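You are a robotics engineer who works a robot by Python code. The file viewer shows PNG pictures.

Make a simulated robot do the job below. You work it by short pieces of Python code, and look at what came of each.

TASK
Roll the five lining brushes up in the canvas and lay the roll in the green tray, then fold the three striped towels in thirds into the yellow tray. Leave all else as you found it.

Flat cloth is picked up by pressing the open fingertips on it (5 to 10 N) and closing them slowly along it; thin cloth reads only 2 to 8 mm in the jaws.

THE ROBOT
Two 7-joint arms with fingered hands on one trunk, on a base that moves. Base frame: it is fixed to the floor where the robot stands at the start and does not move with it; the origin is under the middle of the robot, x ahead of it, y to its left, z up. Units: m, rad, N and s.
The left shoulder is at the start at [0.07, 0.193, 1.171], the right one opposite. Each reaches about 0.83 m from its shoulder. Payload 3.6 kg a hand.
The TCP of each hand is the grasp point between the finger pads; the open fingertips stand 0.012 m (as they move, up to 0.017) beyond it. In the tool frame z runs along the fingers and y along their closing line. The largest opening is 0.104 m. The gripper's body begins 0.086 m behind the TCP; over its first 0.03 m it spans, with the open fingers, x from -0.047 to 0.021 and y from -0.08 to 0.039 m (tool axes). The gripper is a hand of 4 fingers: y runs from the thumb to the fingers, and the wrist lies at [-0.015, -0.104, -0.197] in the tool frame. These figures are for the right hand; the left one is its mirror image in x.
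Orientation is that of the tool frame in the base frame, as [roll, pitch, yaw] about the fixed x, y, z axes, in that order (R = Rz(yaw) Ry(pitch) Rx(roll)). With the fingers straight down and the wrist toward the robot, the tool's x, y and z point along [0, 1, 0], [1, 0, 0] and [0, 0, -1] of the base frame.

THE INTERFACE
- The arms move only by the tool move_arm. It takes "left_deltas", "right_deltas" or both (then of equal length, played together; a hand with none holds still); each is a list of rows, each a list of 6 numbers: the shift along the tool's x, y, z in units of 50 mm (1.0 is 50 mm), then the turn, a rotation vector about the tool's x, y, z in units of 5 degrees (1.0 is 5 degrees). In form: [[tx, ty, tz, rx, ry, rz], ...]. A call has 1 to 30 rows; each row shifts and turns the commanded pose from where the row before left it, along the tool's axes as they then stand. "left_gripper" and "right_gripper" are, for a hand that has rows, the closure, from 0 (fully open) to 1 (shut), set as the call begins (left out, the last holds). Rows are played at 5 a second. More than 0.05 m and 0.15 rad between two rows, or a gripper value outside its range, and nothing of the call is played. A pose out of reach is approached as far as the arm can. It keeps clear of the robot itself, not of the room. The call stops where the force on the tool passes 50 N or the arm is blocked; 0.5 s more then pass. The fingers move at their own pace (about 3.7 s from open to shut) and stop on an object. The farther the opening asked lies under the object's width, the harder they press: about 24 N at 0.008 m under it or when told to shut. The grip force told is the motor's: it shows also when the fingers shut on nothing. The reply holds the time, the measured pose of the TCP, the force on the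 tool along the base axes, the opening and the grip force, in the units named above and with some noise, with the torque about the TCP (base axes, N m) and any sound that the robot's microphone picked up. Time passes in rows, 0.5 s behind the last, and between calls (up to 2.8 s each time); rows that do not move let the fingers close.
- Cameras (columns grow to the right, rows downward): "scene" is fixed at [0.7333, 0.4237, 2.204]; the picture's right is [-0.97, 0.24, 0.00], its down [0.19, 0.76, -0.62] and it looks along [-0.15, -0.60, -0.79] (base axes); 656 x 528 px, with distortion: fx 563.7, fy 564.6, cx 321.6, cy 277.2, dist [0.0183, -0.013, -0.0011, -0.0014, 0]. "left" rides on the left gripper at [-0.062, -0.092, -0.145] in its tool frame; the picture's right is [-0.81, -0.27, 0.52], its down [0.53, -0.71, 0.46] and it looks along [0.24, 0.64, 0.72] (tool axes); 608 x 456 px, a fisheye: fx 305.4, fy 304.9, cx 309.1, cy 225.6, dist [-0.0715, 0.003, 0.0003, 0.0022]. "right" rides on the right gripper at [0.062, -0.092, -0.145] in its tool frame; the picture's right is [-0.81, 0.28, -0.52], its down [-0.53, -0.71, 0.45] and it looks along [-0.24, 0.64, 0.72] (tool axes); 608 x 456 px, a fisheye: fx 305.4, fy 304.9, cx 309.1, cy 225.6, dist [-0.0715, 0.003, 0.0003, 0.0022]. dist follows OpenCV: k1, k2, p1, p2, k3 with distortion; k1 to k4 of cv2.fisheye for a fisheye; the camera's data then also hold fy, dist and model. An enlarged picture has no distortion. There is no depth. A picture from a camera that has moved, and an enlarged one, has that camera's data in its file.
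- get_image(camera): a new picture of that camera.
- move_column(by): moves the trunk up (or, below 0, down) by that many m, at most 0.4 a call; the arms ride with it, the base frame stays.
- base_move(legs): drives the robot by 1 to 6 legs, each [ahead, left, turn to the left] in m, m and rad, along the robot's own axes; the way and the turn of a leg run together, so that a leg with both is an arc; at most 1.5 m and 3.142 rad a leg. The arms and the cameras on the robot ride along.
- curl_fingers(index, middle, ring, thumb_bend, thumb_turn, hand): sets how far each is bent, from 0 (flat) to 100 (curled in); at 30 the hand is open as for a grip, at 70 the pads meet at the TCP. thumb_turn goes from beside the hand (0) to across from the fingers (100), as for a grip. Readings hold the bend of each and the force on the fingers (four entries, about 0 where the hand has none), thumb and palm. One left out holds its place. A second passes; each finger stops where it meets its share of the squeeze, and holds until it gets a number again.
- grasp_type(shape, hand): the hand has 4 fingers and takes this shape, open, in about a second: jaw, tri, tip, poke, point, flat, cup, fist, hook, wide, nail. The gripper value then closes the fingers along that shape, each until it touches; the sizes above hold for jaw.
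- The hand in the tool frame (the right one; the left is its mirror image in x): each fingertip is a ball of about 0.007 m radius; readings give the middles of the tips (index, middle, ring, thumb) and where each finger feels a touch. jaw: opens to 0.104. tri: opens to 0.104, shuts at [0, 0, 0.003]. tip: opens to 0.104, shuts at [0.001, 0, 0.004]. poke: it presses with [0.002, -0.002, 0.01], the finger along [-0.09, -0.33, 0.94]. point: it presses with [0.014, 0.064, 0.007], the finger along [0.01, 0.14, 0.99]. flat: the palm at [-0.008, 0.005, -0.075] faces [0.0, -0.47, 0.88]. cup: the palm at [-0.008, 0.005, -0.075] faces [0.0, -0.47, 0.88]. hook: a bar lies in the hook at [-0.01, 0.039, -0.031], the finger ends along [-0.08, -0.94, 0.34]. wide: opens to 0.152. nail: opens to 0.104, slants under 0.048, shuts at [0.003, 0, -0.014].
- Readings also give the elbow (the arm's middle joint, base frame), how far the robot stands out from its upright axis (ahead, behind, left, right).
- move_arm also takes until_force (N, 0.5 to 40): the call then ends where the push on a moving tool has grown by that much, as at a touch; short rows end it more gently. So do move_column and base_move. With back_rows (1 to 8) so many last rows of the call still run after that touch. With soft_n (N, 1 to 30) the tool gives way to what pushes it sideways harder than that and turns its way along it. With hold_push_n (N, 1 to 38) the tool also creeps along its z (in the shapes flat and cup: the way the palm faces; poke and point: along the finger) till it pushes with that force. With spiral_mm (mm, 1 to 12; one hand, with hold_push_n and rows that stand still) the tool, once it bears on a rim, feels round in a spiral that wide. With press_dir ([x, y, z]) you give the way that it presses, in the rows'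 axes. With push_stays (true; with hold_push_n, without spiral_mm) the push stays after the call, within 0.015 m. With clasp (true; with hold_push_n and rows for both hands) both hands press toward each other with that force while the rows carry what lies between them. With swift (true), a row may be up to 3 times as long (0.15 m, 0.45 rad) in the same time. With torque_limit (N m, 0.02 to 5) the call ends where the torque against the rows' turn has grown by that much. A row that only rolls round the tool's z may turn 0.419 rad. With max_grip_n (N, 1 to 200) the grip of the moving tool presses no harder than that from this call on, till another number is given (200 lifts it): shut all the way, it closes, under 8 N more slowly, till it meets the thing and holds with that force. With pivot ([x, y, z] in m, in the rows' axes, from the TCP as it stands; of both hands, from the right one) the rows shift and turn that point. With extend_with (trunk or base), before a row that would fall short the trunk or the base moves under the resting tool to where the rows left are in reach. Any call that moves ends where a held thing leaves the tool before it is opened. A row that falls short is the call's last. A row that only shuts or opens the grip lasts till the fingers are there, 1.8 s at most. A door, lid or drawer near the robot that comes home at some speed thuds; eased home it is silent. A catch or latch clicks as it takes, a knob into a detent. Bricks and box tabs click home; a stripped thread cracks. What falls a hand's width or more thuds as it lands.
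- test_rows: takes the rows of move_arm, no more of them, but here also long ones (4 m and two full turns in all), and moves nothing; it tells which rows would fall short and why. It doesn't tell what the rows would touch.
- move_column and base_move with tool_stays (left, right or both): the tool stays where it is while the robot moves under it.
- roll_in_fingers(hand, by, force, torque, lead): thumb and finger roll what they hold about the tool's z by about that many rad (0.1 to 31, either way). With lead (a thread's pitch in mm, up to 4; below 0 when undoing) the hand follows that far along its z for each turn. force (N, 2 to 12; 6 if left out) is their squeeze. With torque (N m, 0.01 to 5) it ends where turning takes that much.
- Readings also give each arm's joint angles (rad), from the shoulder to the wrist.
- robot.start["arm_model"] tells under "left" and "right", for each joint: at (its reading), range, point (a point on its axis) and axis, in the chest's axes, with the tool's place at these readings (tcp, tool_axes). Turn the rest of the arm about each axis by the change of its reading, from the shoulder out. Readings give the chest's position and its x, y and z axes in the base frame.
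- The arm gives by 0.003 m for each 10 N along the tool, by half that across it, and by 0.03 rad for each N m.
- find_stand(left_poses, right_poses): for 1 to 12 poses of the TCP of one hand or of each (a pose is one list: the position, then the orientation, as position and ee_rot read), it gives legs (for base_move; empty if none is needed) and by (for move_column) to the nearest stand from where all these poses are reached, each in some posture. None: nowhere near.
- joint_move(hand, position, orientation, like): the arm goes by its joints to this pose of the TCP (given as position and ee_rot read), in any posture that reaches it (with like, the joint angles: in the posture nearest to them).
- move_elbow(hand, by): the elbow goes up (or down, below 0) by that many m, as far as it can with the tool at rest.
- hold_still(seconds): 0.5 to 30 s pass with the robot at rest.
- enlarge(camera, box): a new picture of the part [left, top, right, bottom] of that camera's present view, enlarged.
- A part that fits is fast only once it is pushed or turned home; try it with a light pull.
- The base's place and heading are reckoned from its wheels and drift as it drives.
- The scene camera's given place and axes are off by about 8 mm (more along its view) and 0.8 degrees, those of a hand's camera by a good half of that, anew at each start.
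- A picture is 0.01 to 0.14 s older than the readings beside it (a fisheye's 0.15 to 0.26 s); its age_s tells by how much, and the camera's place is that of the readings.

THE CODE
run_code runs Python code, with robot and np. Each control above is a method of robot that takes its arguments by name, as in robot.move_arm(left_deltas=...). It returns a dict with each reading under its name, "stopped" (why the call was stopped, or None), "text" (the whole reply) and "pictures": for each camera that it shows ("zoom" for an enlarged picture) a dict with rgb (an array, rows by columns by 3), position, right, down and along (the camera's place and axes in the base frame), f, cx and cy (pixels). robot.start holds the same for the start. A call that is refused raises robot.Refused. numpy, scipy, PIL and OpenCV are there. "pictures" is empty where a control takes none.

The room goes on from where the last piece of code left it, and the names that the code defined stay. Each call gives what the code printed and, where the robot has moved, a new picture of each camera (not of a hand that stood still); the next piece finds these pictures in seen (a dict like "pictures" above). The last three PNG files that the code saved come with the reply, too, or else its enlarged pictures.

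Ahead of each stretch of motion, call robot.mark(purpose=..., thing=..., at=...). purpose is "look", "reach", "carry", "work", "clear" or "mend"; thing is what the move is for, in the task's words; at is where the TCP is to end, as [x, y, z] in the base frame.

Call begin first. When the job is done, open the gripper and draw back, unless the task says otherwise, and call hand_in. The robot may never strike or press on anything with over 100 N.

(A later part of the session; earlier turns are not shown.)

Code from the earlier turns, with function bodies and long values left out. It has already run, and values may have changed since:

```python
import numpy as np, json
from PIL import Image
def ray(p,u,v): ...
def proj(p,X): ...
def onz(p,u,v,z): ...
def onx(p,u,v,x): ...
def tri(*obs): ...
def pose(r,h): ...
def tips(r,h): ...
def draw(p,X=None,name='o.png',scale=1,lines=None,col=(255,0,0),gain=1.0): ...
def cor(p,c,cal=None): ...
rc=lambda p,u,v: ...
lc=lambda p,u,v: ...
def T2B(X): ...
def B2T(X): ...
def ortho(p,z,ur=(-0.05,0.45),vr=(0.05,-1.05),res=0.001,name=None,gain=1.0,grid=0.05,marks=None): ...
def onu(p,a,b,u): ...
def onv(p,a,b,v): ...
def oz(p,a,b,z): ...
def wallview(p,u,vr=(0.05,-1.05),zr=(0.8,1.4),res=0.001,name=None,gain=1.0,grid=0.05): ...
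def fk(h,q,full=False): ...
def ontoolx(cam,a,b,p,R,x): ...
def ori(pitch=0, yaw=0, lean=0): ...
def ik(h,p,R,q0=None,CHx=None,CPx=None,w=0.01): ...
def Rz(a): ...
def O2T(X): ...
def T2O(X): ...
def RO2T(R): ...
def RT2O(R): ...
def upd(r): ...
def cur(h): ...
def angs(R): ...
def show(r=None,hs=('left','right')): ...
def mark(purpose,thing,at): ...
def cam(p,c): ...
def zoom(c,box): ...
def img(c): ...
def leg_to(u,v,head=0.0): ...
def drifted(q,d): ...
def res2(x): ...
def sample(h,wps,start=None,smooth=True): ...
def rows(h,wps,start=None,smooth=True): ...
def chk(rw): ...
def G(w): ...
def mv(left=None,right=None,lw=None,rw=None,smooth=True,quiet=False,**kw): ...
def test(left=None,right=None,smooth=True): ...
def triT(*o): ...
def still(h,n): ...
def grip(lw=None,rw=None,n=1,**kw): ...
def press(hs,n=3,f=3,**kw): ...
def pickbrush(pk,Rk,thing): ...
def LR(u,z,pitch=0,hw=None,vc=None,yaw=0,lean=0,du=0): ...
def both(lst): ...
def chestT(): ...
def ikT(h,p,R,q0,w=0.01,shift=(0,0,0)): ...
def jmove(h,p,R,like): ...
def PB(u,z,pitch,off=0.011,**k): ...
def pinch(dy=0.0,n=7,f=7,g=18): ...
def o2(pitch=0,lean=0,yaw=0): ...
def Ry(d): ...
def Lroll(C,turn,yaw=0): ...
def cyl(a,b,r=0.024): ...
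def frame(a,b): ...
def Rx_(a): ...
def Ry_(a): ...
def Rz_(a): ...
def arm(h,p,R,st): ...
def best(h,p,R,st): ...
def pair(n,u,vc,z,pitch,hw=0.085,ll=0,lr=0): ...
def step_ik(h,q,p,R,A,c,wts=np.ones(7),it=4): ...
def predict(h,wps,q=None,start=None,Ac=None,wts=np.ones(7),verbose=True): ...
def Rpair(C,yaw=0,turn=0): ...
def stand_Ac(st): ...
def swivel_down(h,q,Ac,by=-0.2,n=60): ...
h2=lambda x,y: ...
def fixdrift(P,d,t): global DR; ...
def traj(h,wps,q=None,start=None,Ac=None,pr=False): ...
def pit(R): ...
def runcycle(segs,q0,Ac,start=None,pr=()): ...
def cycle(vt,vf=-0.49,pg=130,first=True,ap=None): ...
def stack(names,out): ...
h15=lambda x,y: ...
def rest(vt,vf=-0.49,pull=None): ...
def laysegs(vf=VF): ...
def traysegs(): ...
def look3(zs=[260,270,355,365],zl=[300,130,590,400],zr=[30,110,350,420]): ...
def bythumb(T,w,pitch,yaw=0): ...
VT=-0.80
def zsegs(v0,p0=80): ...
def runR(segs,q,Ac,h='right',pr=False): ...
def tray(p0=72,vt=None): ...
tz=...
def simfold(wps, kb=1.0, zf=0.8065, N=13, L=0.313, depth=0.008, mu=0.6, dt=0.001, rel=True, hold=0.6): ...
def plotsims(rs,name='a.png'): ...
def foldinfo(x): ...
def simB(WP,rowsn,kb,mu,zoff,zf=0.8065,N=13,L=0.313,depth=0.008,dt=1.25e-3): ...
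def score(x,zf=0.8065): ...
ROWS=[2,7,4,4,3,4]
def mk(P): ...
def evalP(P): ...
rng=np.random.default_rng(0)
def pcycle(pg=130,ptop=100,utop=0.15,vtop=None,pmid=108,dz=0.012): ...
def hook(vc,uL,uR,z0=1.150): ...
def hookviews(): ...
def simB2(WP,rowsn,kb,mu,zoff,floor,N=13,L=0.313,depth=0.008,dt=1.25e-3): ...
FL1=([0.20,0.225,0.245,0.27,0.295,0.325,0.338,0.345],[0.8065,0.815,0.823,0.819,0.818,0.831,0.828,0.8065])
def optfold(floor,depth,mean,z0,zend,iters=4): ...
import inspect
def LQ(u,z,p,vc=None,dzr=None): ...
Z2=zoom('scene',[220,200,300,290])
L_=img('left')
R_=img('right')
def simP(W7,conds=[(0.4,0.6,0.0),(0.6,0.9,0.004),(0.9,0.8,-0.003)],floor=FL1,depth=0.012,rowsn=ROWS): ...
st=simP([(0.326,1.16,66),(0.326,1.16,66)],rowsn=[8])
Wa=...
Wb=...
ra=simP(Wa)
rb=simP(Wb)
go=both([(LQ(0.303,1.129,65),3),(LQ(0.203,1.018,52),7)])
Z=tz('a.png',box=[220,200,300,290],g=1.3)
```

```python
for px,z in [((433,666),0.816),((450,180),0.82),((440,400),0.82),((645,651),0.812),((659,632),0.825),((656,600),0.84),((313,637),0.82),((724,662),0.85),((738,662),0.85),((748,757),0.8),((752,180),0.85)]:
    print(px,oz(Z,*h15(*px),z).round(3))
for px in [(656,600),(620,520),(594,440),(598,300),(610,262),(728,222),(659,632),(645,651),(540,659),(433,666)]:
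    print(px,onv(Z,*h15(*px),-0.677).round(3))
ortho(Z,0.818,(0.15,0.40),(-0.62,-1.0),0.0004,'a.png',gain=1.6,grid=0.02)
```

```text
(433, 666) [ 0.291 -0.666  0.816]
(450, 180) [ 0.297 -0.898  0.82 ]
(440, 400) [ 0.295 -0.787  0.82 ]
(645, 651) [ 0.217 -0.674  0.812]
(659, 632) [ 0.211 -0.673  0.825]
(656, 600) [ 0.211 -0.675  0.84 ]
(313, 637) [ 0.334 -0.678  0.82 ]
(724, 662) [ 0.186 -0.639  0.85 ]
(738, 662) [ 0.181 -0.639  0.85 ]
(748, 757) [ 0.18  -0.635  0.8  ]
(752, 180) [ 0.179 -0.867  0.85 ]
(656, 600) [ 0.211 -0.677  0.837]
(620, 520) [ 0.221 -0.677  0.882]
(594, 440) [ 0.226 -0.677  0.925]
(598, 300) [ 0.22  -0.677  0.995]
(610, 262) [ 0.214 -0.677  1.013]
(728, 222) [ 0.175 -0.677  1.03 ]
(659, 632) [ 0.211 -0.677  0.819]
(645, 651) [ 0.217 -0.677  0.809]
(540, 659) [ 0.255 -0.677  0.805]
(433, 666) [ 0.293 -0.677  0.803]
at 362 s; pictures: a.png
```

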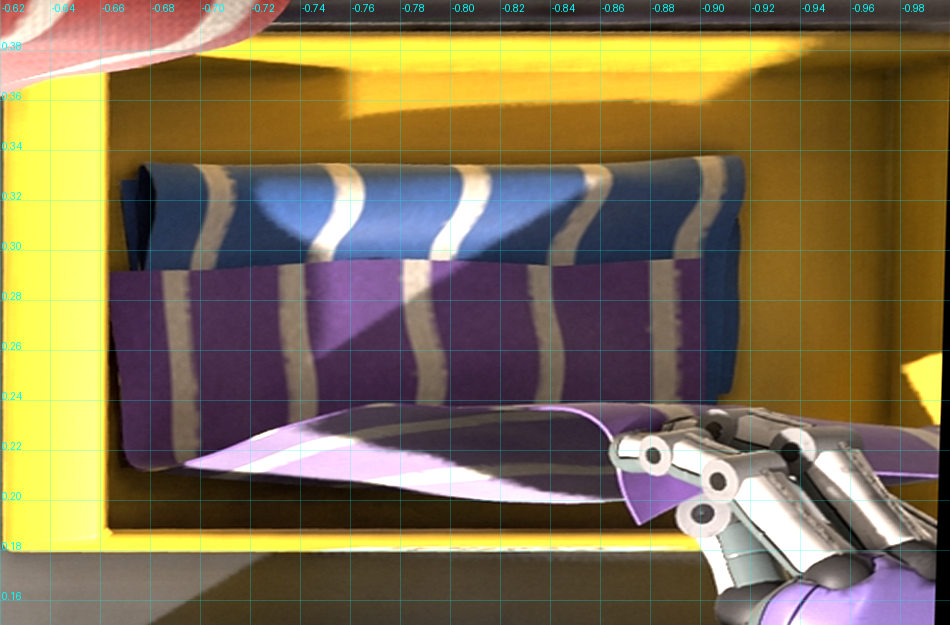

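```python
src=inspect.getsource(simB2)
src=src.replace('def simB2(WP,rowsn,kb,mu,zoff,floor,','def simB3(WP,rowsn,kb,mu,zoff,floor,x0=None,').replace('v=np.zeros_like(x)\n','v=np.zeros_like(x)\n    if x0 is not None: x=np.array(x0,float)\n',1).replace('if t>0.8:','if t>0.1:').replace("        v=np.clip((p-x)/dt","        p[...,0]=np.where((p[...,1]<0.85)&(p[...,0]<0.1875),0.1875,p[...,0]);p[...,0]=np.where((p[...,1]<0.85)&(p[...,0]>0.371),0.371,p[...,0])\n        v=np.clip((p-x)/dt")
exec(src)
def init_state(tcp,depth,uend,floor,zoff=0,N=13,L=0.313):
    l=L/N;a=np.radians(50);d=np.array([np.sin(a),-np.cos(a)]);c=np.array(tcp)+0.004*d+[0,zoff];G0,G1=c-depth*d,c+(l-depth)*d
    x=np.zeros((14,2));x[0],x[1]=G0,G1
    for k in range(4): u=uend-k*l*0.99;x[13-k]=[u,np.interp(u,*floor)]
    for k in range(2,10): x[k]=G1+(x[10]-G1)*(k-1)/9
    return x,np.linalg.norm(x[10]-G1)/9/l
for dp in(0.01,0.015,0.02,0.024): print(dp,init_state((0.203,1.018),dp,0.294,FL1)[1])
W0=[(0.326,1.142,66),(0.303,1.129,65),(0.203,1.018,52),(0.203,1.018,52)]
for dp in(0.012,0.018,0.023):
    C=np.array([(0.4,0.6,0),(0.6,0.9,0),(0.9,0.8,0),(1.4,0.8,0)]);W_=np.repeat(np.array(W0,float)[None],4,0)
    x,sn=simB3(W_,[3,7,2],C[:,0],C[:,1],C[:,2],FL1,depth=dp)
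    print(dp,[ (s[[13,10,9,8]].round(3).tolist()) for s in sn[-1]][:4])
```

```text
0.01 0.8875076730465722
0.015 0.9030162655587708
0.02 0.9188425973587651
0.024 0.9317215654035963
0.012 [[[0.294, 0.818], [0.224, 0.815], [0.2, 0.816], [0.197, 0.84]], [[0.295, 0.818], [0.224, 0.815], [0.2, 0.817], [0.196, 0.841]], [[0.3, 0.82], [0.229, 0.817], [0.205, 0.818], [0.196, 0.84]], [[0.322, 0.83], [0.252, 0.822], [0.228, 0.823], [0.21, 0.84]]]
0.018 [[[0.291, 0.818], [0.22, 0.813], [0.197, 0.82], [0.195, 0.844]], [[0.292, 0.818], [0.222, 0.814], [0.199, 0.82], [0.195, 0.844]], [[0.298, 0.819], [0.227, 0.816], [0.204, 0.823], [0.193, 0.844]], [[0.299, 0.82], [0.228, 0.816], [0.205, 0.823], [0.194, 0.844]]]
0.023 [[[0.288, 0.818], [0.217, 0.812], [0.196, 0.823], [0.194, 0.847]], [[0.289, 0.818], [0.219, 0.813], [0.197, 0.823], [0.194, 0.847]], [[0.291, 0.818], [0.221, 0.814], [0.199, 0.823], [0.194, 0.847]], [[0.293, 0.818], [0.222, 0.816], [0.2, 0.824], [0.192, 0.847]]]
at 362 s; pictures: none, as the robot has not moved
```

```python
import time
CD=np.array([(0.4,0.6,0.0),(0.6,0.9,0.004),(0.9,0.7,0.0),(1.3,0.8,0.006)])
DP=0.018
W_=np.repeat(np.array(W0,float)[None],4,0);x_,sn_=simB3(W_,[3,7,4],CD[:,0],CD[:,1],CD[:,2]*0,FL1,depth=DP);X0=sn_[-1].copy()
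print(X0[:,[13,10,9,8]].round(3))
RW2=[4,4,3,4]
def ev2(P,zend=0.852):
    P=np.atleast_2d(P);n=len(P);W_=np.zeros((n,5,3));W_[:,:,2]=[52,45,35,28,22];W_[:,0,:2]=[0.203,1.018];W_[:,1:4,:2]=P[:,:6].reshape(-1,3,2);W_[:,4,0]=P[:,6];W_[:,4,1]=zend
    W_=np.repeat(W_,4,0);C=np.tile(CD,(n,1));x,sn=simB3(W_,RW2,C[:,0],C[:,1],C[:,2],FL1,x0=np.tile(X0,(n,1,1)),depth=DP)
    s_=np.linspace(0,3,14);tr=np.abs((s_+1)%2-1)*0.313/3;rr=x[...,0]-tr;rr=rr-rr.mean(1,keepdims=True);hh=x[...,1]-np.interp(np.clip(x[...,0],0.21,0.335),*FL1)
    sc=(np.sqrt((rr**2).mean(1))+0.4*np.abs(hh).mean(1)+0.1*hh.max(1)).reshape(n,-1)
    return sc.mean(1)+0.5*sc.max(1)+np.maximum(0.222-P[:,6],0)*0.5,x,sn
mean=np.array([0.262,0.975,0.308,0.93,0.268,0.90,0.226]);sig=np.array([0.012,0.008,0.01,0.008,0.008,0.008,0.006])
t0=time.time()
for it in range(5):
    P=mean+sig*rng.standard_normal((40,7));P[0]=mean;sc,x,sn=ev2(P);o=np.argsort(sc)[:10];print(it,sc[0].round(4),sc[o[0]].round(4),np.median(sc).round(4),round(time.time()-t0));mean=P[o].mean(0);sig=0.6*sig+0.4*P[o].std(0)
sc,x,sn=ev2(mean);print(mean.round(3),sc);plotsims([(str(c),(x[i],sn[:,i])) for i,c in enumerate(CD)])
for i in range(4): print(foldinfo(x[i]))
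M3=mean
```

```text
[[[0.291 0.818]
  [0.22  0.813]
  [0.197 0.82 ]
  [0.196 0.844]]

 [[0.292 0.818]
  [0.222 0.814]
  [0.199 0.82 ]
  [0.195 0.844]]

 [[0.299 0.82 ]
  [0.228 0.816]
  [0.204 0.822]
  [0.195 0.844]]

 [[0.299 0.82 ]
  [0.228 0.816]
  [0.205 0.822]
  [0.195 0.844]]]
0 0.0215 0.0212 0.0229 5
1 0.0217 0.0215 0.0228 9
2 0.0216 0.0215 0.0224 14
3 0.0217 0.0204 0.0223 18
4 0.0213 0.0206 0.022 23
[0.278 0.978 0.31  0.927 0.27  0.892 0.224] [0.022]
('turns [4, 9]  u 0.197..0.301 ends 0.205 0.291  top 0.832', array([0.301, 0.197]))
('turns [4, 9]  u 0.199..0.305 ends 0.210 0.292  top 0.831', array([0.305, 0.199]))
('turns [4, 8]  u 0.203..0.299 ends 0.207 0.299  top 0.835', array([0.298, 0.203]))
('turns [4, 8]  u 0.203..0.299 ends 0.213 0.299  top 0.842', array([0.299, 0.203]))
at 362 s; pictures: a.png
```

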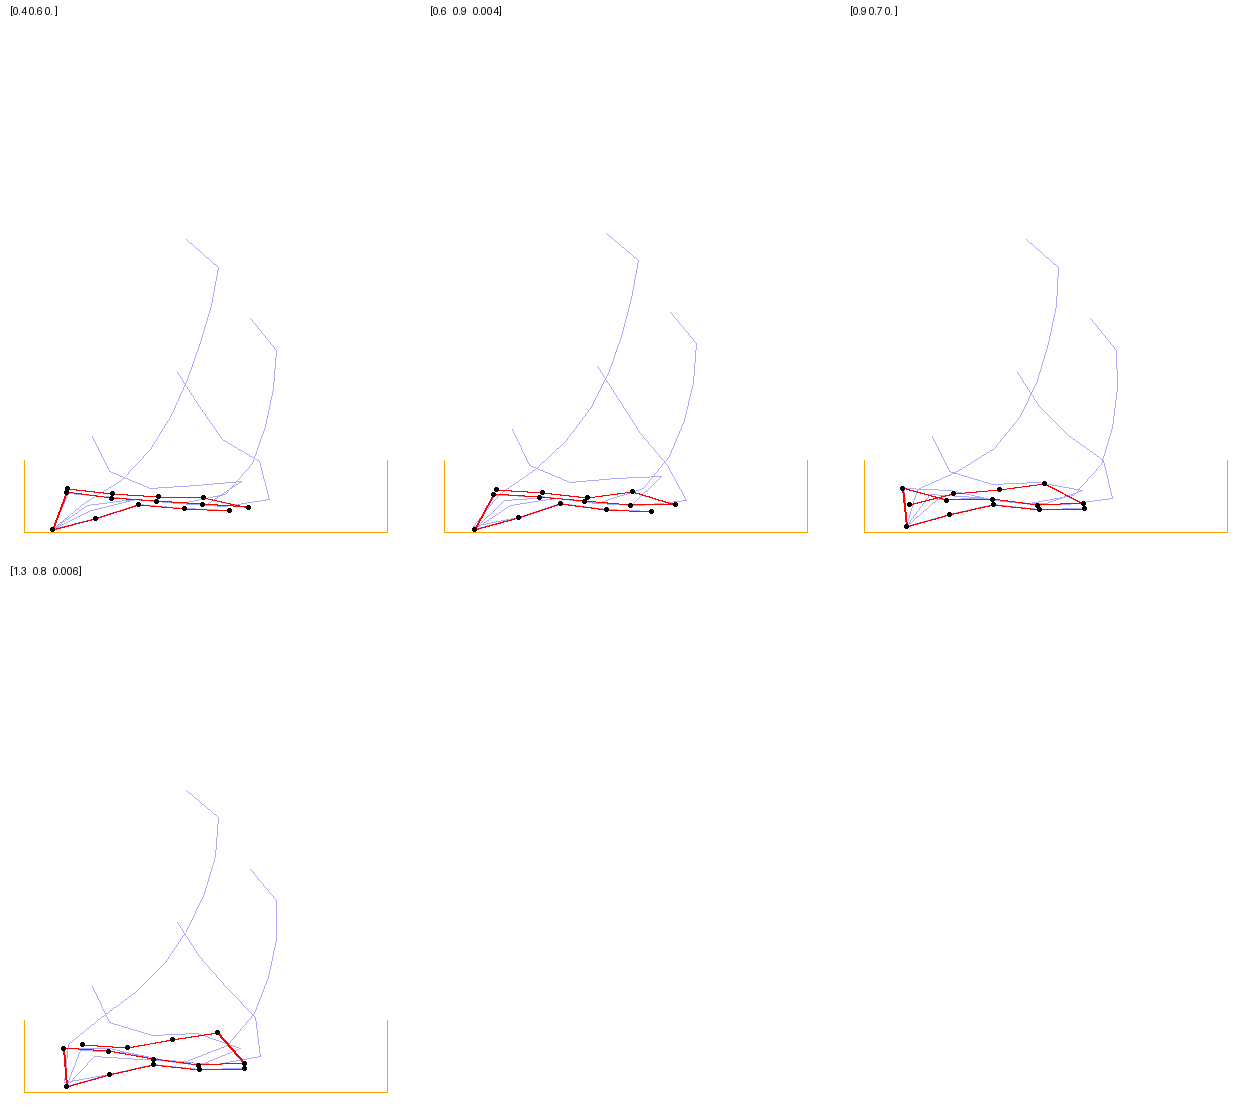

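```python
Wc=[(0.203,1.018,52),(0.212,1.002,51),(0.278,0.977,45),(0.311,0.927,35),(0.27,0.892,28),(0.225,0.852,22)]
W_=np.repeat(np.array(Wc,float)[None],4,0);x,sn=simB3(W_,[2,4,4,3,4],CD[:,0],CD[:,1],CD[:,2],FL1,x0=X0,depth=DP)
ok=True
for i in range(4):
    print(foldinfo(x[i]));ok&=np.ptp(x[i][:,0])<0.115
if ok:
    go=both([(LQ(*Wc[1]),2),(LQ(*Wc[2]),4),(LQ(*Wc[3]),4)])
    if 'every row' in test(**go)['text']:
        r=mv(**go)
        Z=tz('a.png',box=[220,200,300,290],g=1.5)
```

```text
('turns [4, 9]  u 0.197..0.299 ends 0.204 0.291  top 0.833', array([0.299, 0.197]))
('turns [4, 9]  u 0.199..0.304 ends 0.211 0.292  top 0.832', array([0.304, 0.199]))
('turns [4, 8]  u 0.203..0.299 ends 0.208 0.299  top 0.837', array([0.298, 0.203]))
('turns [4, 8]  u 0.203..0.299 ends 0.212 0.299  top 0.841', array([0.299, 0.203]))
L (10, 0.0206, 0.044)
R (10, 0.0208, 0.044)
every row is in reach
left fingertips at the last pose, as now bent (base frame): [[0.714, -0.728, 0.927], [0.717, -0.711, 0.927], [0.716, -0.692, 0.929], [0.708, -0.718, 0.922]]
right fingertips at the last pose, as now bent (base frame): [[0.683, -0.879, 0.922], [0.679, -0.897, 0.92], [0.672, -0.913, 0.924], [0.675, -0.886, 0.919]]
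t 366.5 stopped None
  left [ 0.3113 -0.7152  0.9294] pitch/yaw/lean [34.9  0.   0.1] w 0.0 gf 18.2 F [ 0.  -2.  -0.4] ff [0.0, 0.0, 0.0, 0.0, 0.1, 0.1]
     q [1.571, -0.028, -1.363, 1.269, -0.197, -1.396, 1.461] elbow [ 0.03 -0.42  1.03]
  right [ 0.3109 -0.8848  0.9241] pitch/yaw/lean [35.1  0.1  0. ] w 0.0 gf 18.4 F [-0.9  0.7  0.2] ff [0.0, 0.1, 0.0, 0.0, 0.0, 0.0]
     q [0.939, 0.41, -0.072, 1.587, 0.529, -0.754, -0.08] elbow [-0.16 -0.87  0.93]
at 367 s; pictures: scene, right, left, a.png
```

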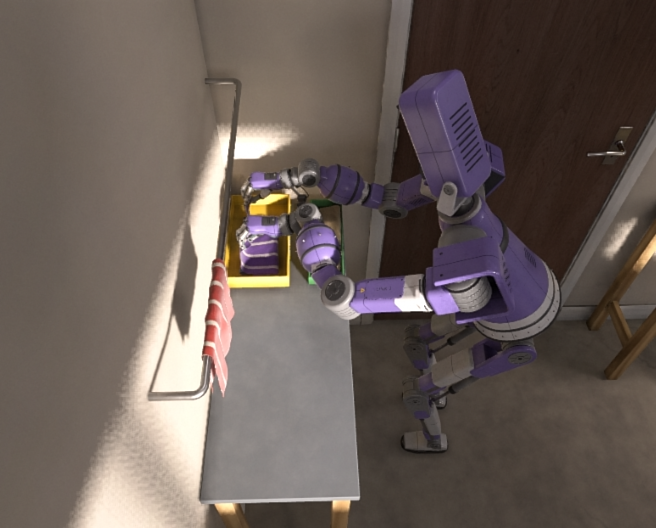

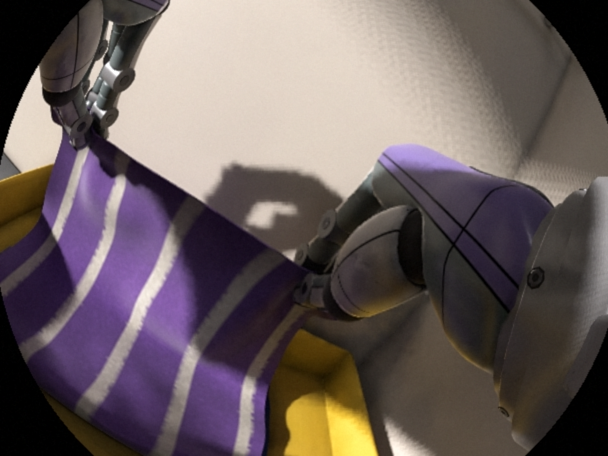

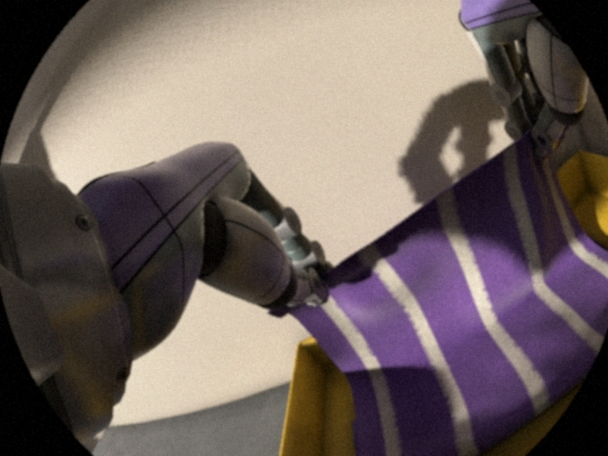

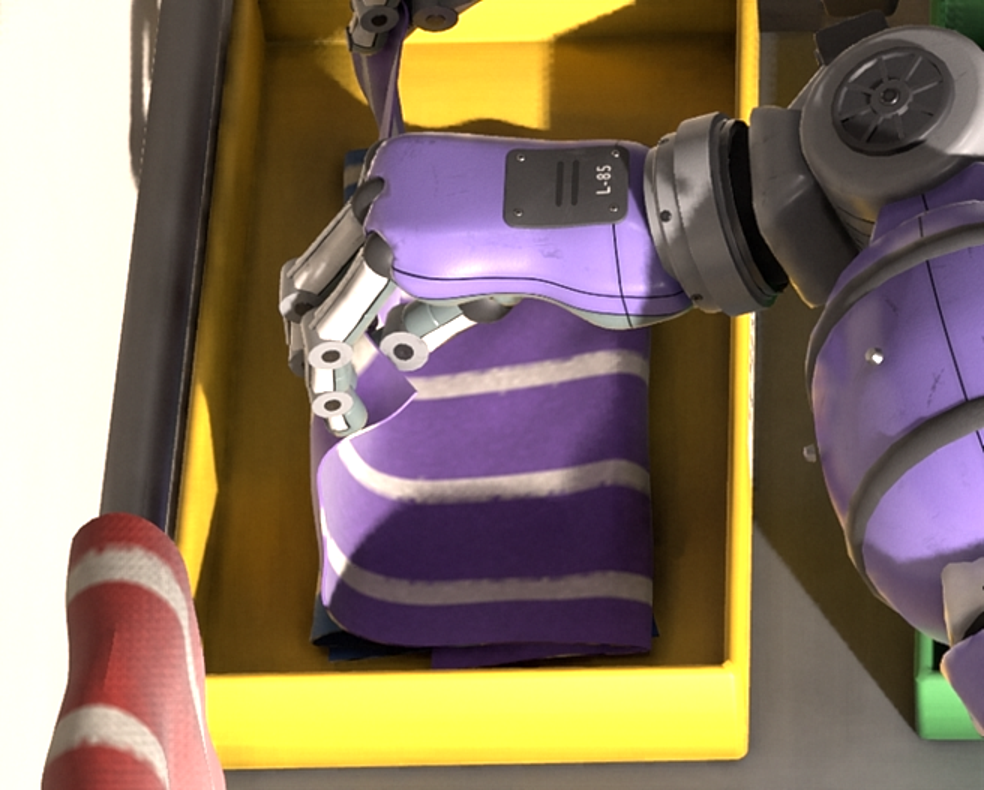

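```python
Z=zoom('scene',[232,240,288,280]);Image.fromarray(np.clip(Z['rgb']*2.2,0,255).astype(np.uint8)).resize((984,790),Image.BICUBIC).save('a.png')
R_=zoom('right',[0,230,300,456]);Image.fromarray(np.clip(R_['rgb']*2.2,0,255).astype(np.uint8)).save('b.png')
L_=zoom('left',[300,230,608,456]);Image.fromarray(np.clip(L_['rgb']*2.2,0,255).astype(np.uint8)).save('c.png')
```

```text
at 367 s; pictures: a.png, b.png, c.png
```

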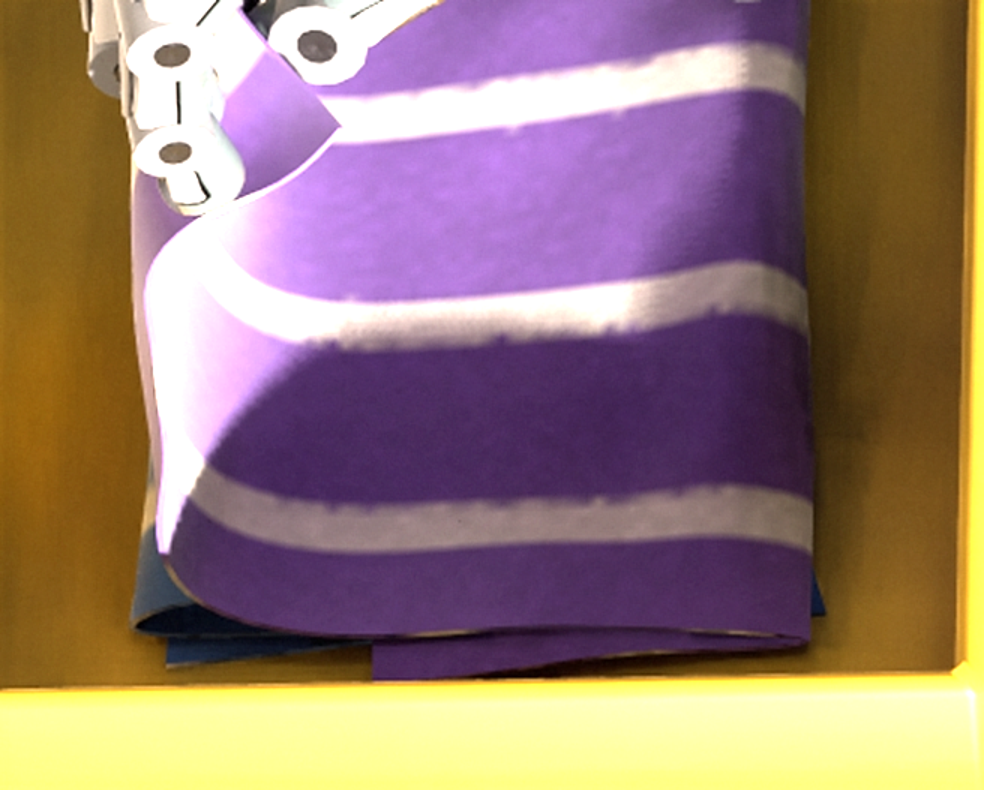

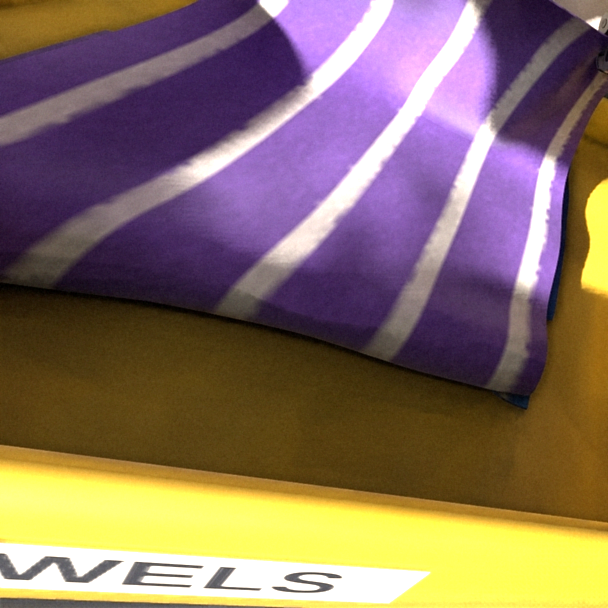

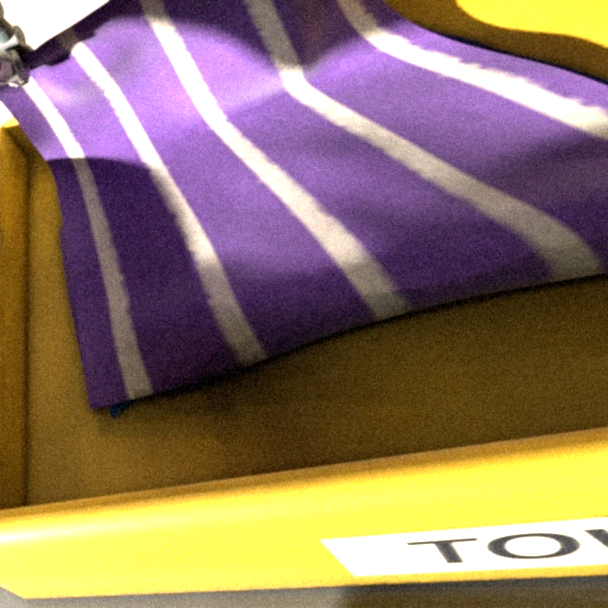

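```python
CD=np.array([(0.5,0.6,0.0),(0.9,0.9,0.004),(1.4,0.7,-0.003),(2.0,0.8,0.0)])
def evalW(Wl,rowsn,Ns=(12,13,16),floor=FL1,depth=0.018,plot=None):
    out=[]
    for N in Ns:
        l=0.313/N;W_=np.repeat(np.array(Wl,float)[None],len(CD),0)
        x,sn=simB3(W_,rowsn,CD[:,0]*(0.0241/l)**2*0.0241/l*l/0.0241,CD[:,1],CD[:,2],floor,N=N,depth=min(depth,l*0.85),dt=1e-3 if N>13 else 1.25e-3)
        for i in range(len(CD)):
            s,f=foldinfo(x[i]);print(N,CD[i],s,f);out.append((str((N,*CD[i])),(x[i],sn[:,i])))
    if plot: plotsims(out,plot)
    return out
print('as run')
o=evalW([(0.326,1.142,66),(0.303,1.129,65),(0.203,1.018,52),(0.203,1.018,52),(0.212,1.002,51),(0.278,0.977,45),(0.311,0.927,35),(0.27,0.892,28),(0.225,0.852,22)],[3,7,2,2,4,4,3,4])
print('new')
o=evalW([(0.318,1.136,66),(0.307,1.116,65),(0.214,0.998,52),(0.214,0.998,52),(0.29,0.975,45),(0.328,0.932,35),(0.287,0.90,28),(0.243,0.853,22)],[2,8,2,4,4,3,4],plot='a.png')
```

```text
as run
12 [0.5 0.6 0. ] turns [4, 8]  u 0.189..0.291 ends 0.189 0.291  top 0.826 [0.29  0.189]
12 [0.9   0.9   0.004] turns [4, 8]  u 0.191..0.293 ends 0.195 0.293  top 0.842 [0.285 0.191]
12 [ 1.4    0.7   -0.003] turns [3, 7]  u 0.200..0.305 ends 0.236 0.305  top 0.845 [0.302 0.2  ]
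12 [2.  0.8 0. ] turns [7]  u 0.188..0.363 ends 0.363 0.303  top 0.839 [0.188]
13 [0.5 0.6 0. ] turns [4, 9]  u 0.198..0.300 ends 0.206 0.291  top 0.833 [0.3   0.198]
13 [0.9   0.9   0.004] turns [4, 9]  u 0.200..0.296 ends 0.206 0.293  top 0.836 [0.296 0.2  ]
13 [ 1.4    0.7   -0.003] turns [4, 8]  u 0.209..0.304 ends 0.217 0.304  top 0.843 [0.304 0.209]
13 [2.  0.8 0. ] turns [8]  u 0.188..0.363 ends 0.363 0.303  top 0.839 [0.188]
16 [0.5 0.6 0. ] turns [5, 10]  u 0.196..0.294 ends 0.199 0.294  top 0.831 [0.294 0.196]
16 [0.9   0.9   0.004] turns [5, 10]  u 0.195..0.293 ends 0.210 0.293  top 0.839 [0.293 0.195]
16 [ 1.4    0.7   -0.003] turns [4, 10]  u 0.192..0.307 ends 0.211 0.307  top 0.843 [0.287 0.192]
16 [2.  0.8 0. ] turns [9]  u 0.188..0.358 ends 0.358 0.305  top 0.834 [0.188]
new
12 [0.5 0.6 0. ] turns [4, 7]  u 0.230..0.371 ends 0.230 0.371  top 0.832 [0.332 0.255]
12 [0.9   0.9   0.004] turns [4, 8]  u 0.224..0.328 ends 0.224 0.328  top 0.839 [0.324 0.226]
12 [ 1.4    0.7   -0.003] turns [3, 7]  u 0.201..0.327 ends 0.226 0.327  top 0.844 [0.292 0.201]
12 [2.  0.8 0. ] turns [9]  u 0.178..0.371 ends 0.178 0.328  top 0.855 [0.371]
13 [0.5 0.6 0. ] turns [4, 7, 11]  u 0.223..0.339 ends 0.223 0.292  top 0.833 [0.315 0.245 0.339]
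13 [0.9   0.9   0.004] turns [4, 8]  u 0.209..0.326 ends 0.210 0.326  top 0.833 [0.302 0.209]
13 [ 1.4    0.7   -0.003] turns [3, 8]  u 0.209..0.326 ends 0.250 0.326  top 0.845 [0.314 0.209]
13 [2.  0.8 0. ] turns [7]  u 0.188..0.349 ends 0.349 0.319  top 0.838 [0.188]
16 [0.5 0.6 0. ] turns [5, 10]  u 0.214..0.322 ends 0.214 0.322  top 0.833 [0.31  0.214]
16 [0.9   0.9   0.004] turns [5, 10, 15]  u 0.225..0.337 ends 0.225 0.318  top 0.848 [0.317 0.246 0.337]
16 [ 1.4    0.7   -0.003] turns [1, 2, 12]  u 0.183..0.371 ends 0.183 0.308  top 0.856 [0.188 0.188 0.371]
16 [2.  0.8 0. ] turns [8]  u 0.188..0.338 ends 0.338 0.323  top 0.838 [0.188]
at 367 s; pictures: none, as the robot has not moved
```

```python
CD=np.array([(0.4,0.6,0.0),(0.6,0.9,0.004),(0.9,0.7,-0.003),(1.2,0.8,0.0)])
def scanA(cands,rowsn,Ns=(12,13,16),floor=FL1,depth=0.018):
    res={}
    for N in Ns:
        l=0.313/N;W_=np.repeat(np.array(cands,float),len(CD),0);C=np.tile(CD,(len(cands),1))
        x,sn=simB3(W_,rowsn,C[:,0]*(0.0241/l)**2,C[:,1],C[:,2],floor,N=N,depth=min(depth,l*0.85),dt=1e-3 if N>13 else 1.25e-3)
        s=sn[-1].reshape(len(cands),len(CD),N+1,2);res[N]=s
    for i,c in enumerate(cands):
        print(c[:-1]);print('   ',' | '.join(' '.join('%.3f%s'%(s[-1,0],'T' if s[-1,0]<s[-2,0] else ' ') for s in res[N][i]) for N in Ns))
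    return res
c=[[(0.326+d,1.14,66),(0.303+d,1.129+e,65),(0.25+d,1.07+e,58),(0.215,1.0,52),(0.215,1.0,52)] for d,e in[(0,0),(0.006,-0.003),(0.008,-0.006),(0.012,-0.006),(0.016,-0.006),(0.02,-0.006),(0.016,-0.012)]]
rs=scanA(c,[3,4,4,2])
```

```text
[(0.326, 1.14, 66), (0.303, 1.129, 65), (0.25, 1.07, 58), (0.215, 1.0, 52)]
    0.290  0.291  0.287T 0.295  | 0.290  0.291  0.287T 0.296  | 0.292  0.292  0.305  0.299 
[(0.332, 1.14, 66), (0.309, 1.1260000000000001, 65), (0.256, 1.0670000000000002, 58), (0.215, 1.0, 52)]
    0.295  0.288T 0.327  0.306  | 0.295  0.288T 0.327  0.305  | 0.304  0.305  0.330  0.326 
[(0.334, 1.14, 66), (0.311, 1.123, 65), (0.258, 1.064, 58), (0.215, 1.0, 52)]
    0.323  0.301  0.332  0.329  | 0.325  0.300  0.332  0.329  | 0.328  0.308  0.334  0.331 
[(0.338, 1.14, 66), (0.315, 1.123, 65), (0.262, 1.064, 58), (0.215, 1.0, 52)]
    0.328  0.323  0.335  0.332  | 0.328  0.325  0.335  0.332  | 0.331  0.327  0.337  0.334 
[(0.342, 1.14, 66), (0.319, 1.123, 65), (0.266, 1.064, 58), (0.215, 1.0, 52)]
    0.331  0.328  0.356  0.335  | 0.331  0.328  0.356  0.335  | 0.333  0.330  0.353  0.336 
[(0.34600000000000003, 1.14, 66), (0.323, 1.123, 65), (0.27, 1.064, 58), (0.215, 1.0, 52)]
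    0.334  0.331  0.356  0.357  | 0.334  0.331  0.357  0.357  | 0.350  0.333  0.354  0.354 
[(0.342, 1.14, 66), (0.319, 1.117, 65), (0.266, 1.058, 58), (0.215, 1.0, 52)]
    0.349  0.334  0.356  0.357  | 0.350  0.334  0.357  0.358  | 0.350  0.335  0.355  0.355
at 367 s; pictures: none, as the robot has not moved
```

```python
mark('mend','purple striped towel',[0.326,VT,1.14])
go=both([(LQ(0.310,1.04,52),5),(LQ(0.326,1.14,66),6)])
if 'every row' in test(**go)['text']:
    r=mv(**go)
    robot.get_image(camera='scene')
    Z=tz('a.png',box=[220,200,300,290],g=1.3)
```

```text
L (11, 0.0249, 0.06)
R (11, 0.025, 0.059)
every row is in reach
left fingertips at the last pose, as now bent (base frame): [[0.729, -0.731, 1.143], [0.733, -0.713, 1.144], [0.731, -0.694, 1.142], [0.727, -0.721, 1.135]]
right fingertips at the last pose, as now bent (base frame): [[0.699, -0.882, 1.137], [0.696, -0.902, 1.136], [0.688, -0.916, 1.137], [0.693, -0.89, 1.132]]
t 369.3 stopped None
  left [ 0.3259 -0.7143  1.1427] pitch/yaw/lean [65.9  0.1 -0.2] w 0.0 gf 18.5 F [ 0.8 -4.  -1.5] ff [0.0, 0.0, 0.0, 0.0, 0.1, 0.1]
     q [1.824, 0.01, -1.419, 1.421, -0.475, -1.496, 1.48] elbow [ 0.06 -0.41  1.1 ]
  right [ 0.3259 -0.8842  1.1375] pitch/yaw/lean [65.8  0.   0.2] w 0.0 gf 18.1 F [-0.5  1.  -0.3] ff [0.0, 0.0, 0.0, 0.0, 0.0, 0.0]
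     q [1.075, 0.396, 0.002, 1.733, 0.557, -0.515, -0.079] elbow [-0.13 -0.87  0.95]
at 370 s; pictures: scene, right, left, a.png
```

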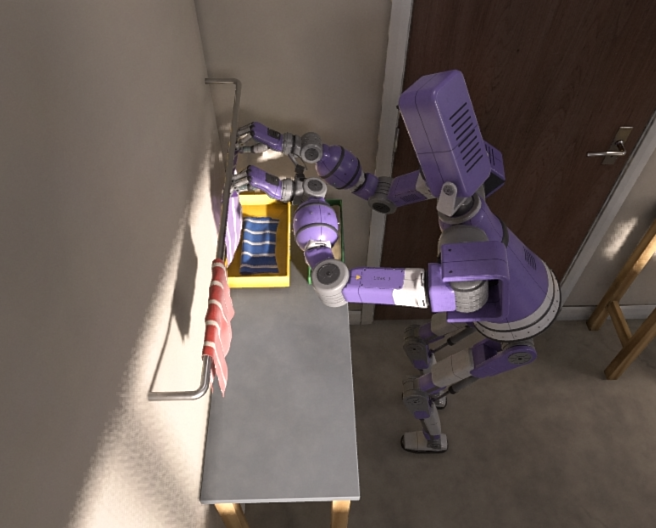

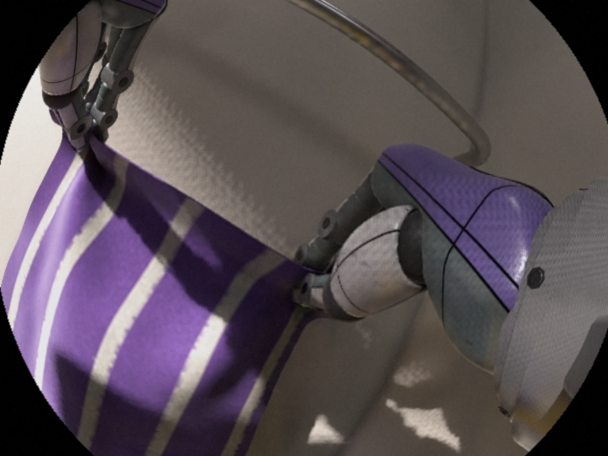

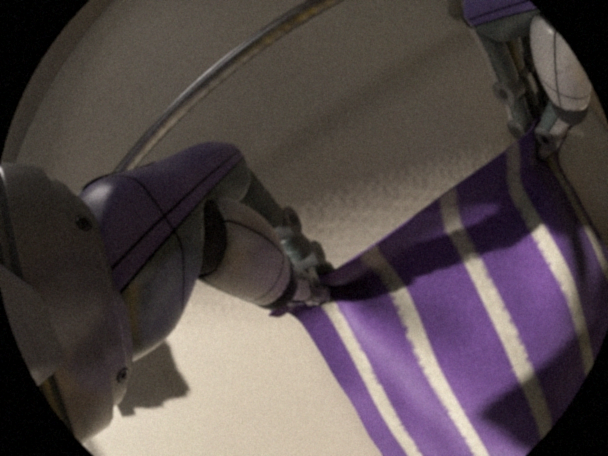

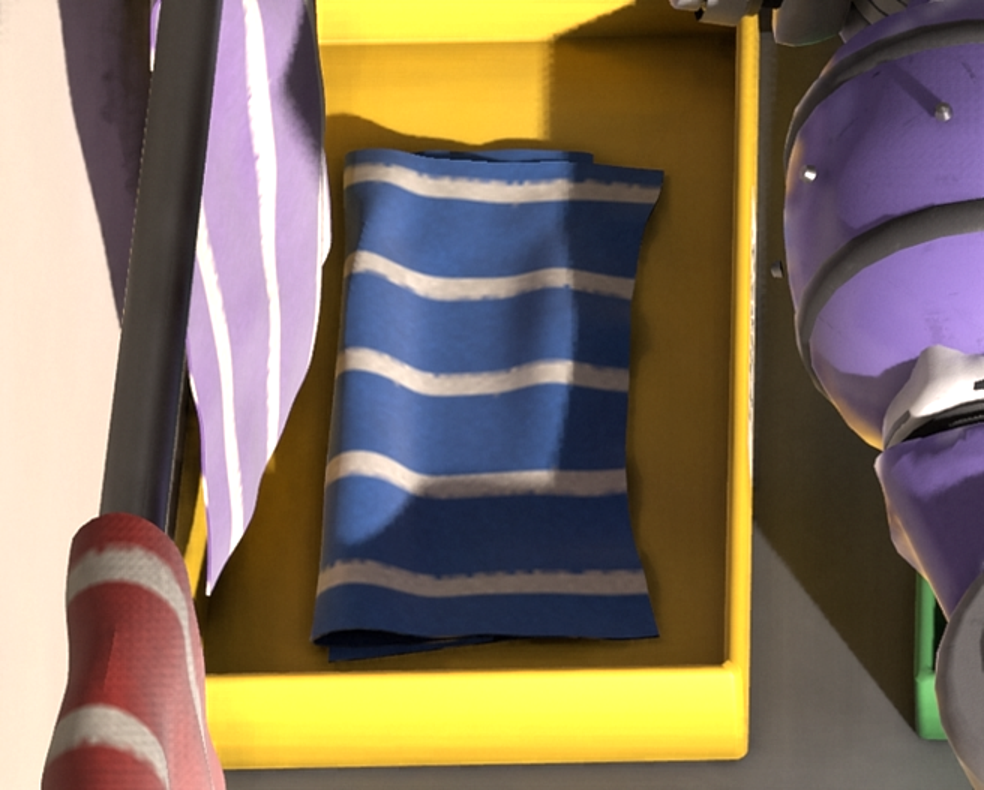

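```python
Z=tz('a.png',box=[220,200,300,290],g=1.3)
Zb=zoom('scene',[236,252,284,284]);Zc=zoom('scene',[238,203,286,235])
Image.fromarray(np.clip(Zb['rgb']*3.0,0,255).astype(np.uint8)).resize((984,790),Image.BICUBIC).save('b.png')
Image.fromarray(np.clip(Zc['rgb']*2.5,0,255).astype(np.uint8)).resize((984,790),Image.BICUBIC).save('c.png')
```

```text
at 372 s; pictures: a.png, b.png, c.png
```

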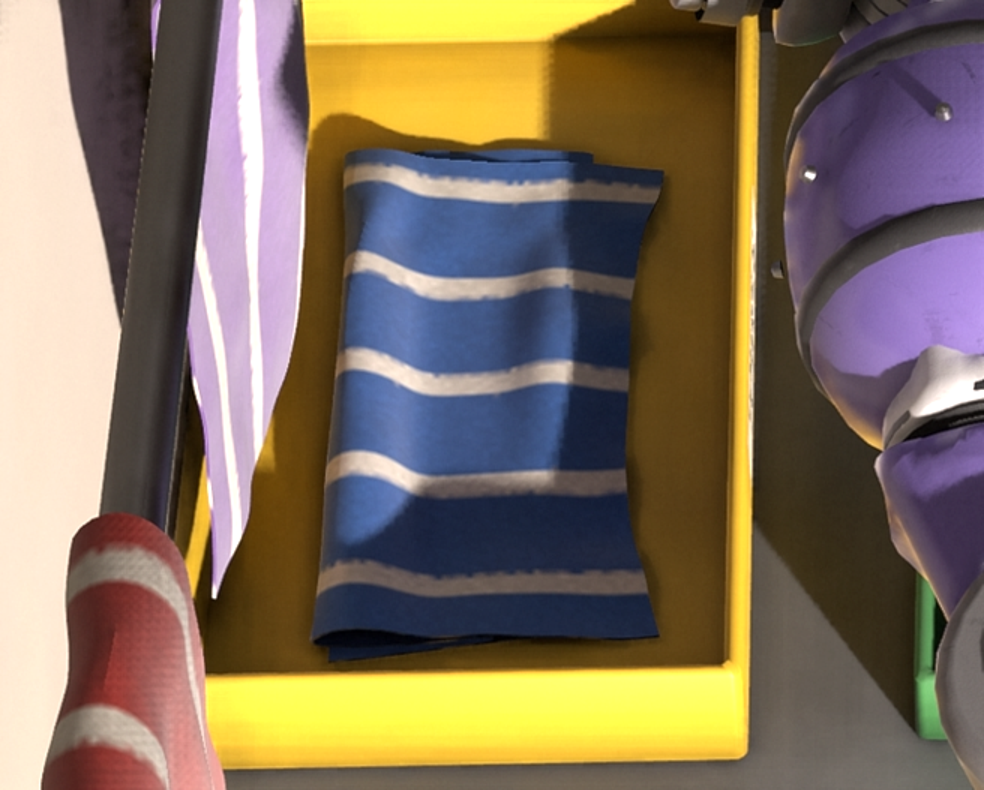

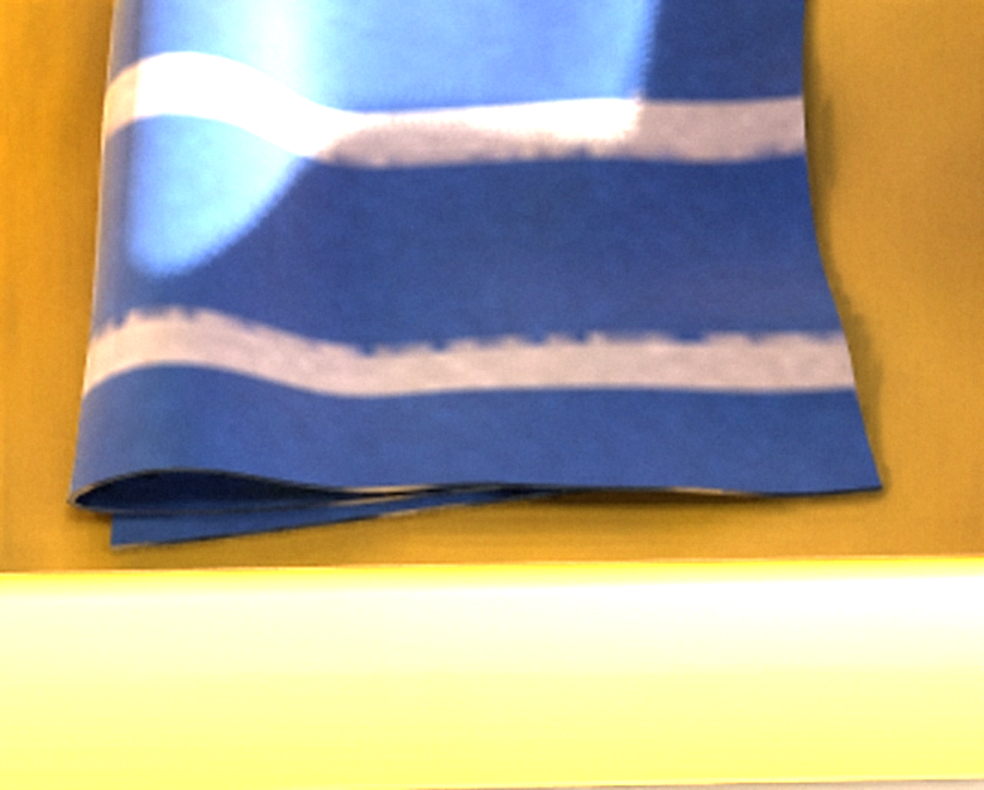

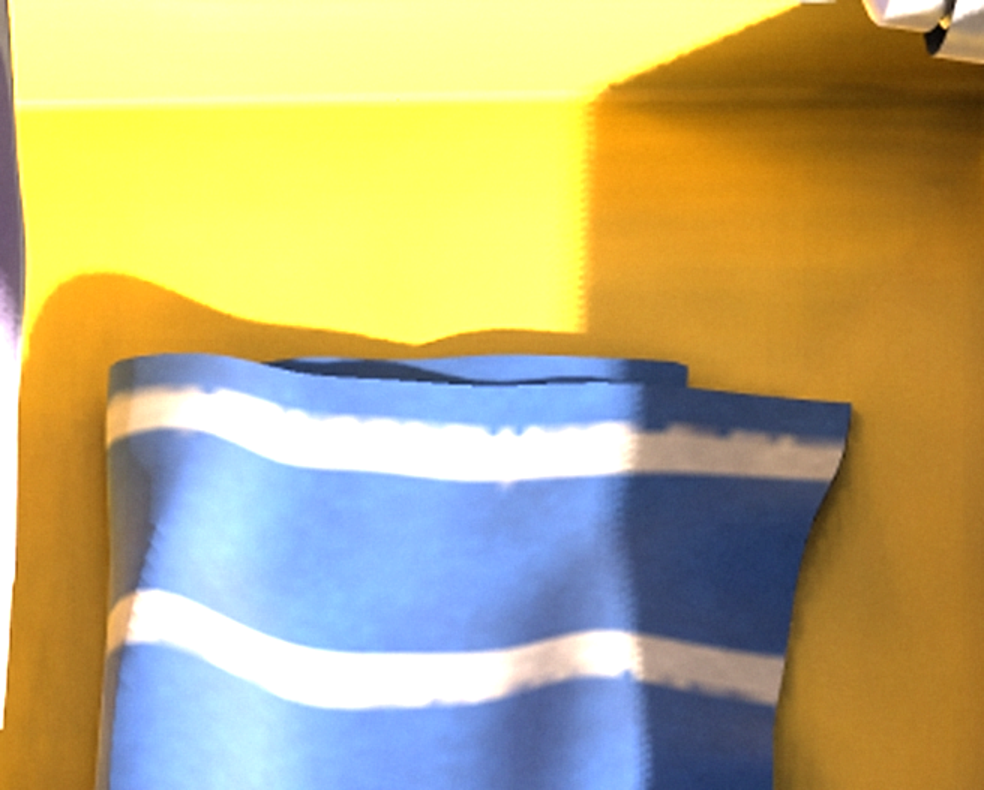

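```python
mark('work','purple striped towel',[0.245,VT,0.853])
go=both([(LQ(0.312,1.123,65),2),(LQ(0.259,1.064,58),4),(LQ(0.238,1.032,55),2)])
r=mv(**go)
Z=tz('a.png',box=[220,200,300,290],g=1.3)
```

```text
t 374.2 stopped None
  left [ 0.2379 -0.715   1.0344] pitch/yaw/lean [55.  -0.1  0.2] w 0.0 gf 17.8 F [ 0.6 -4.1 -0.7] ff [0.0, 0.0, 0.0, 0.1, 0.1, 0.1]
     q [1.635, 0.014, -1.499, 1.658, -0.468, -1.738, 1.464] elbow [ 0.04 -0.41  1.05]
  right [ 0.2381 -0.8857  1.0297] pitch/yaw/lean [55.1  0.1 -0.2] w 0.0 gf 18.0 F [-0.2  1.9 -0.4] ff [0.0, 0.0, 0.1, 0.0, 0.0, 0.1]
     q [0.686, 0.45, 0.124, 2.009, 0.585, -0.609, -0.052] elbow [-0.23 -0.88  0.9 ]
at 374 s; pictures: scene, right, left, a.png
```

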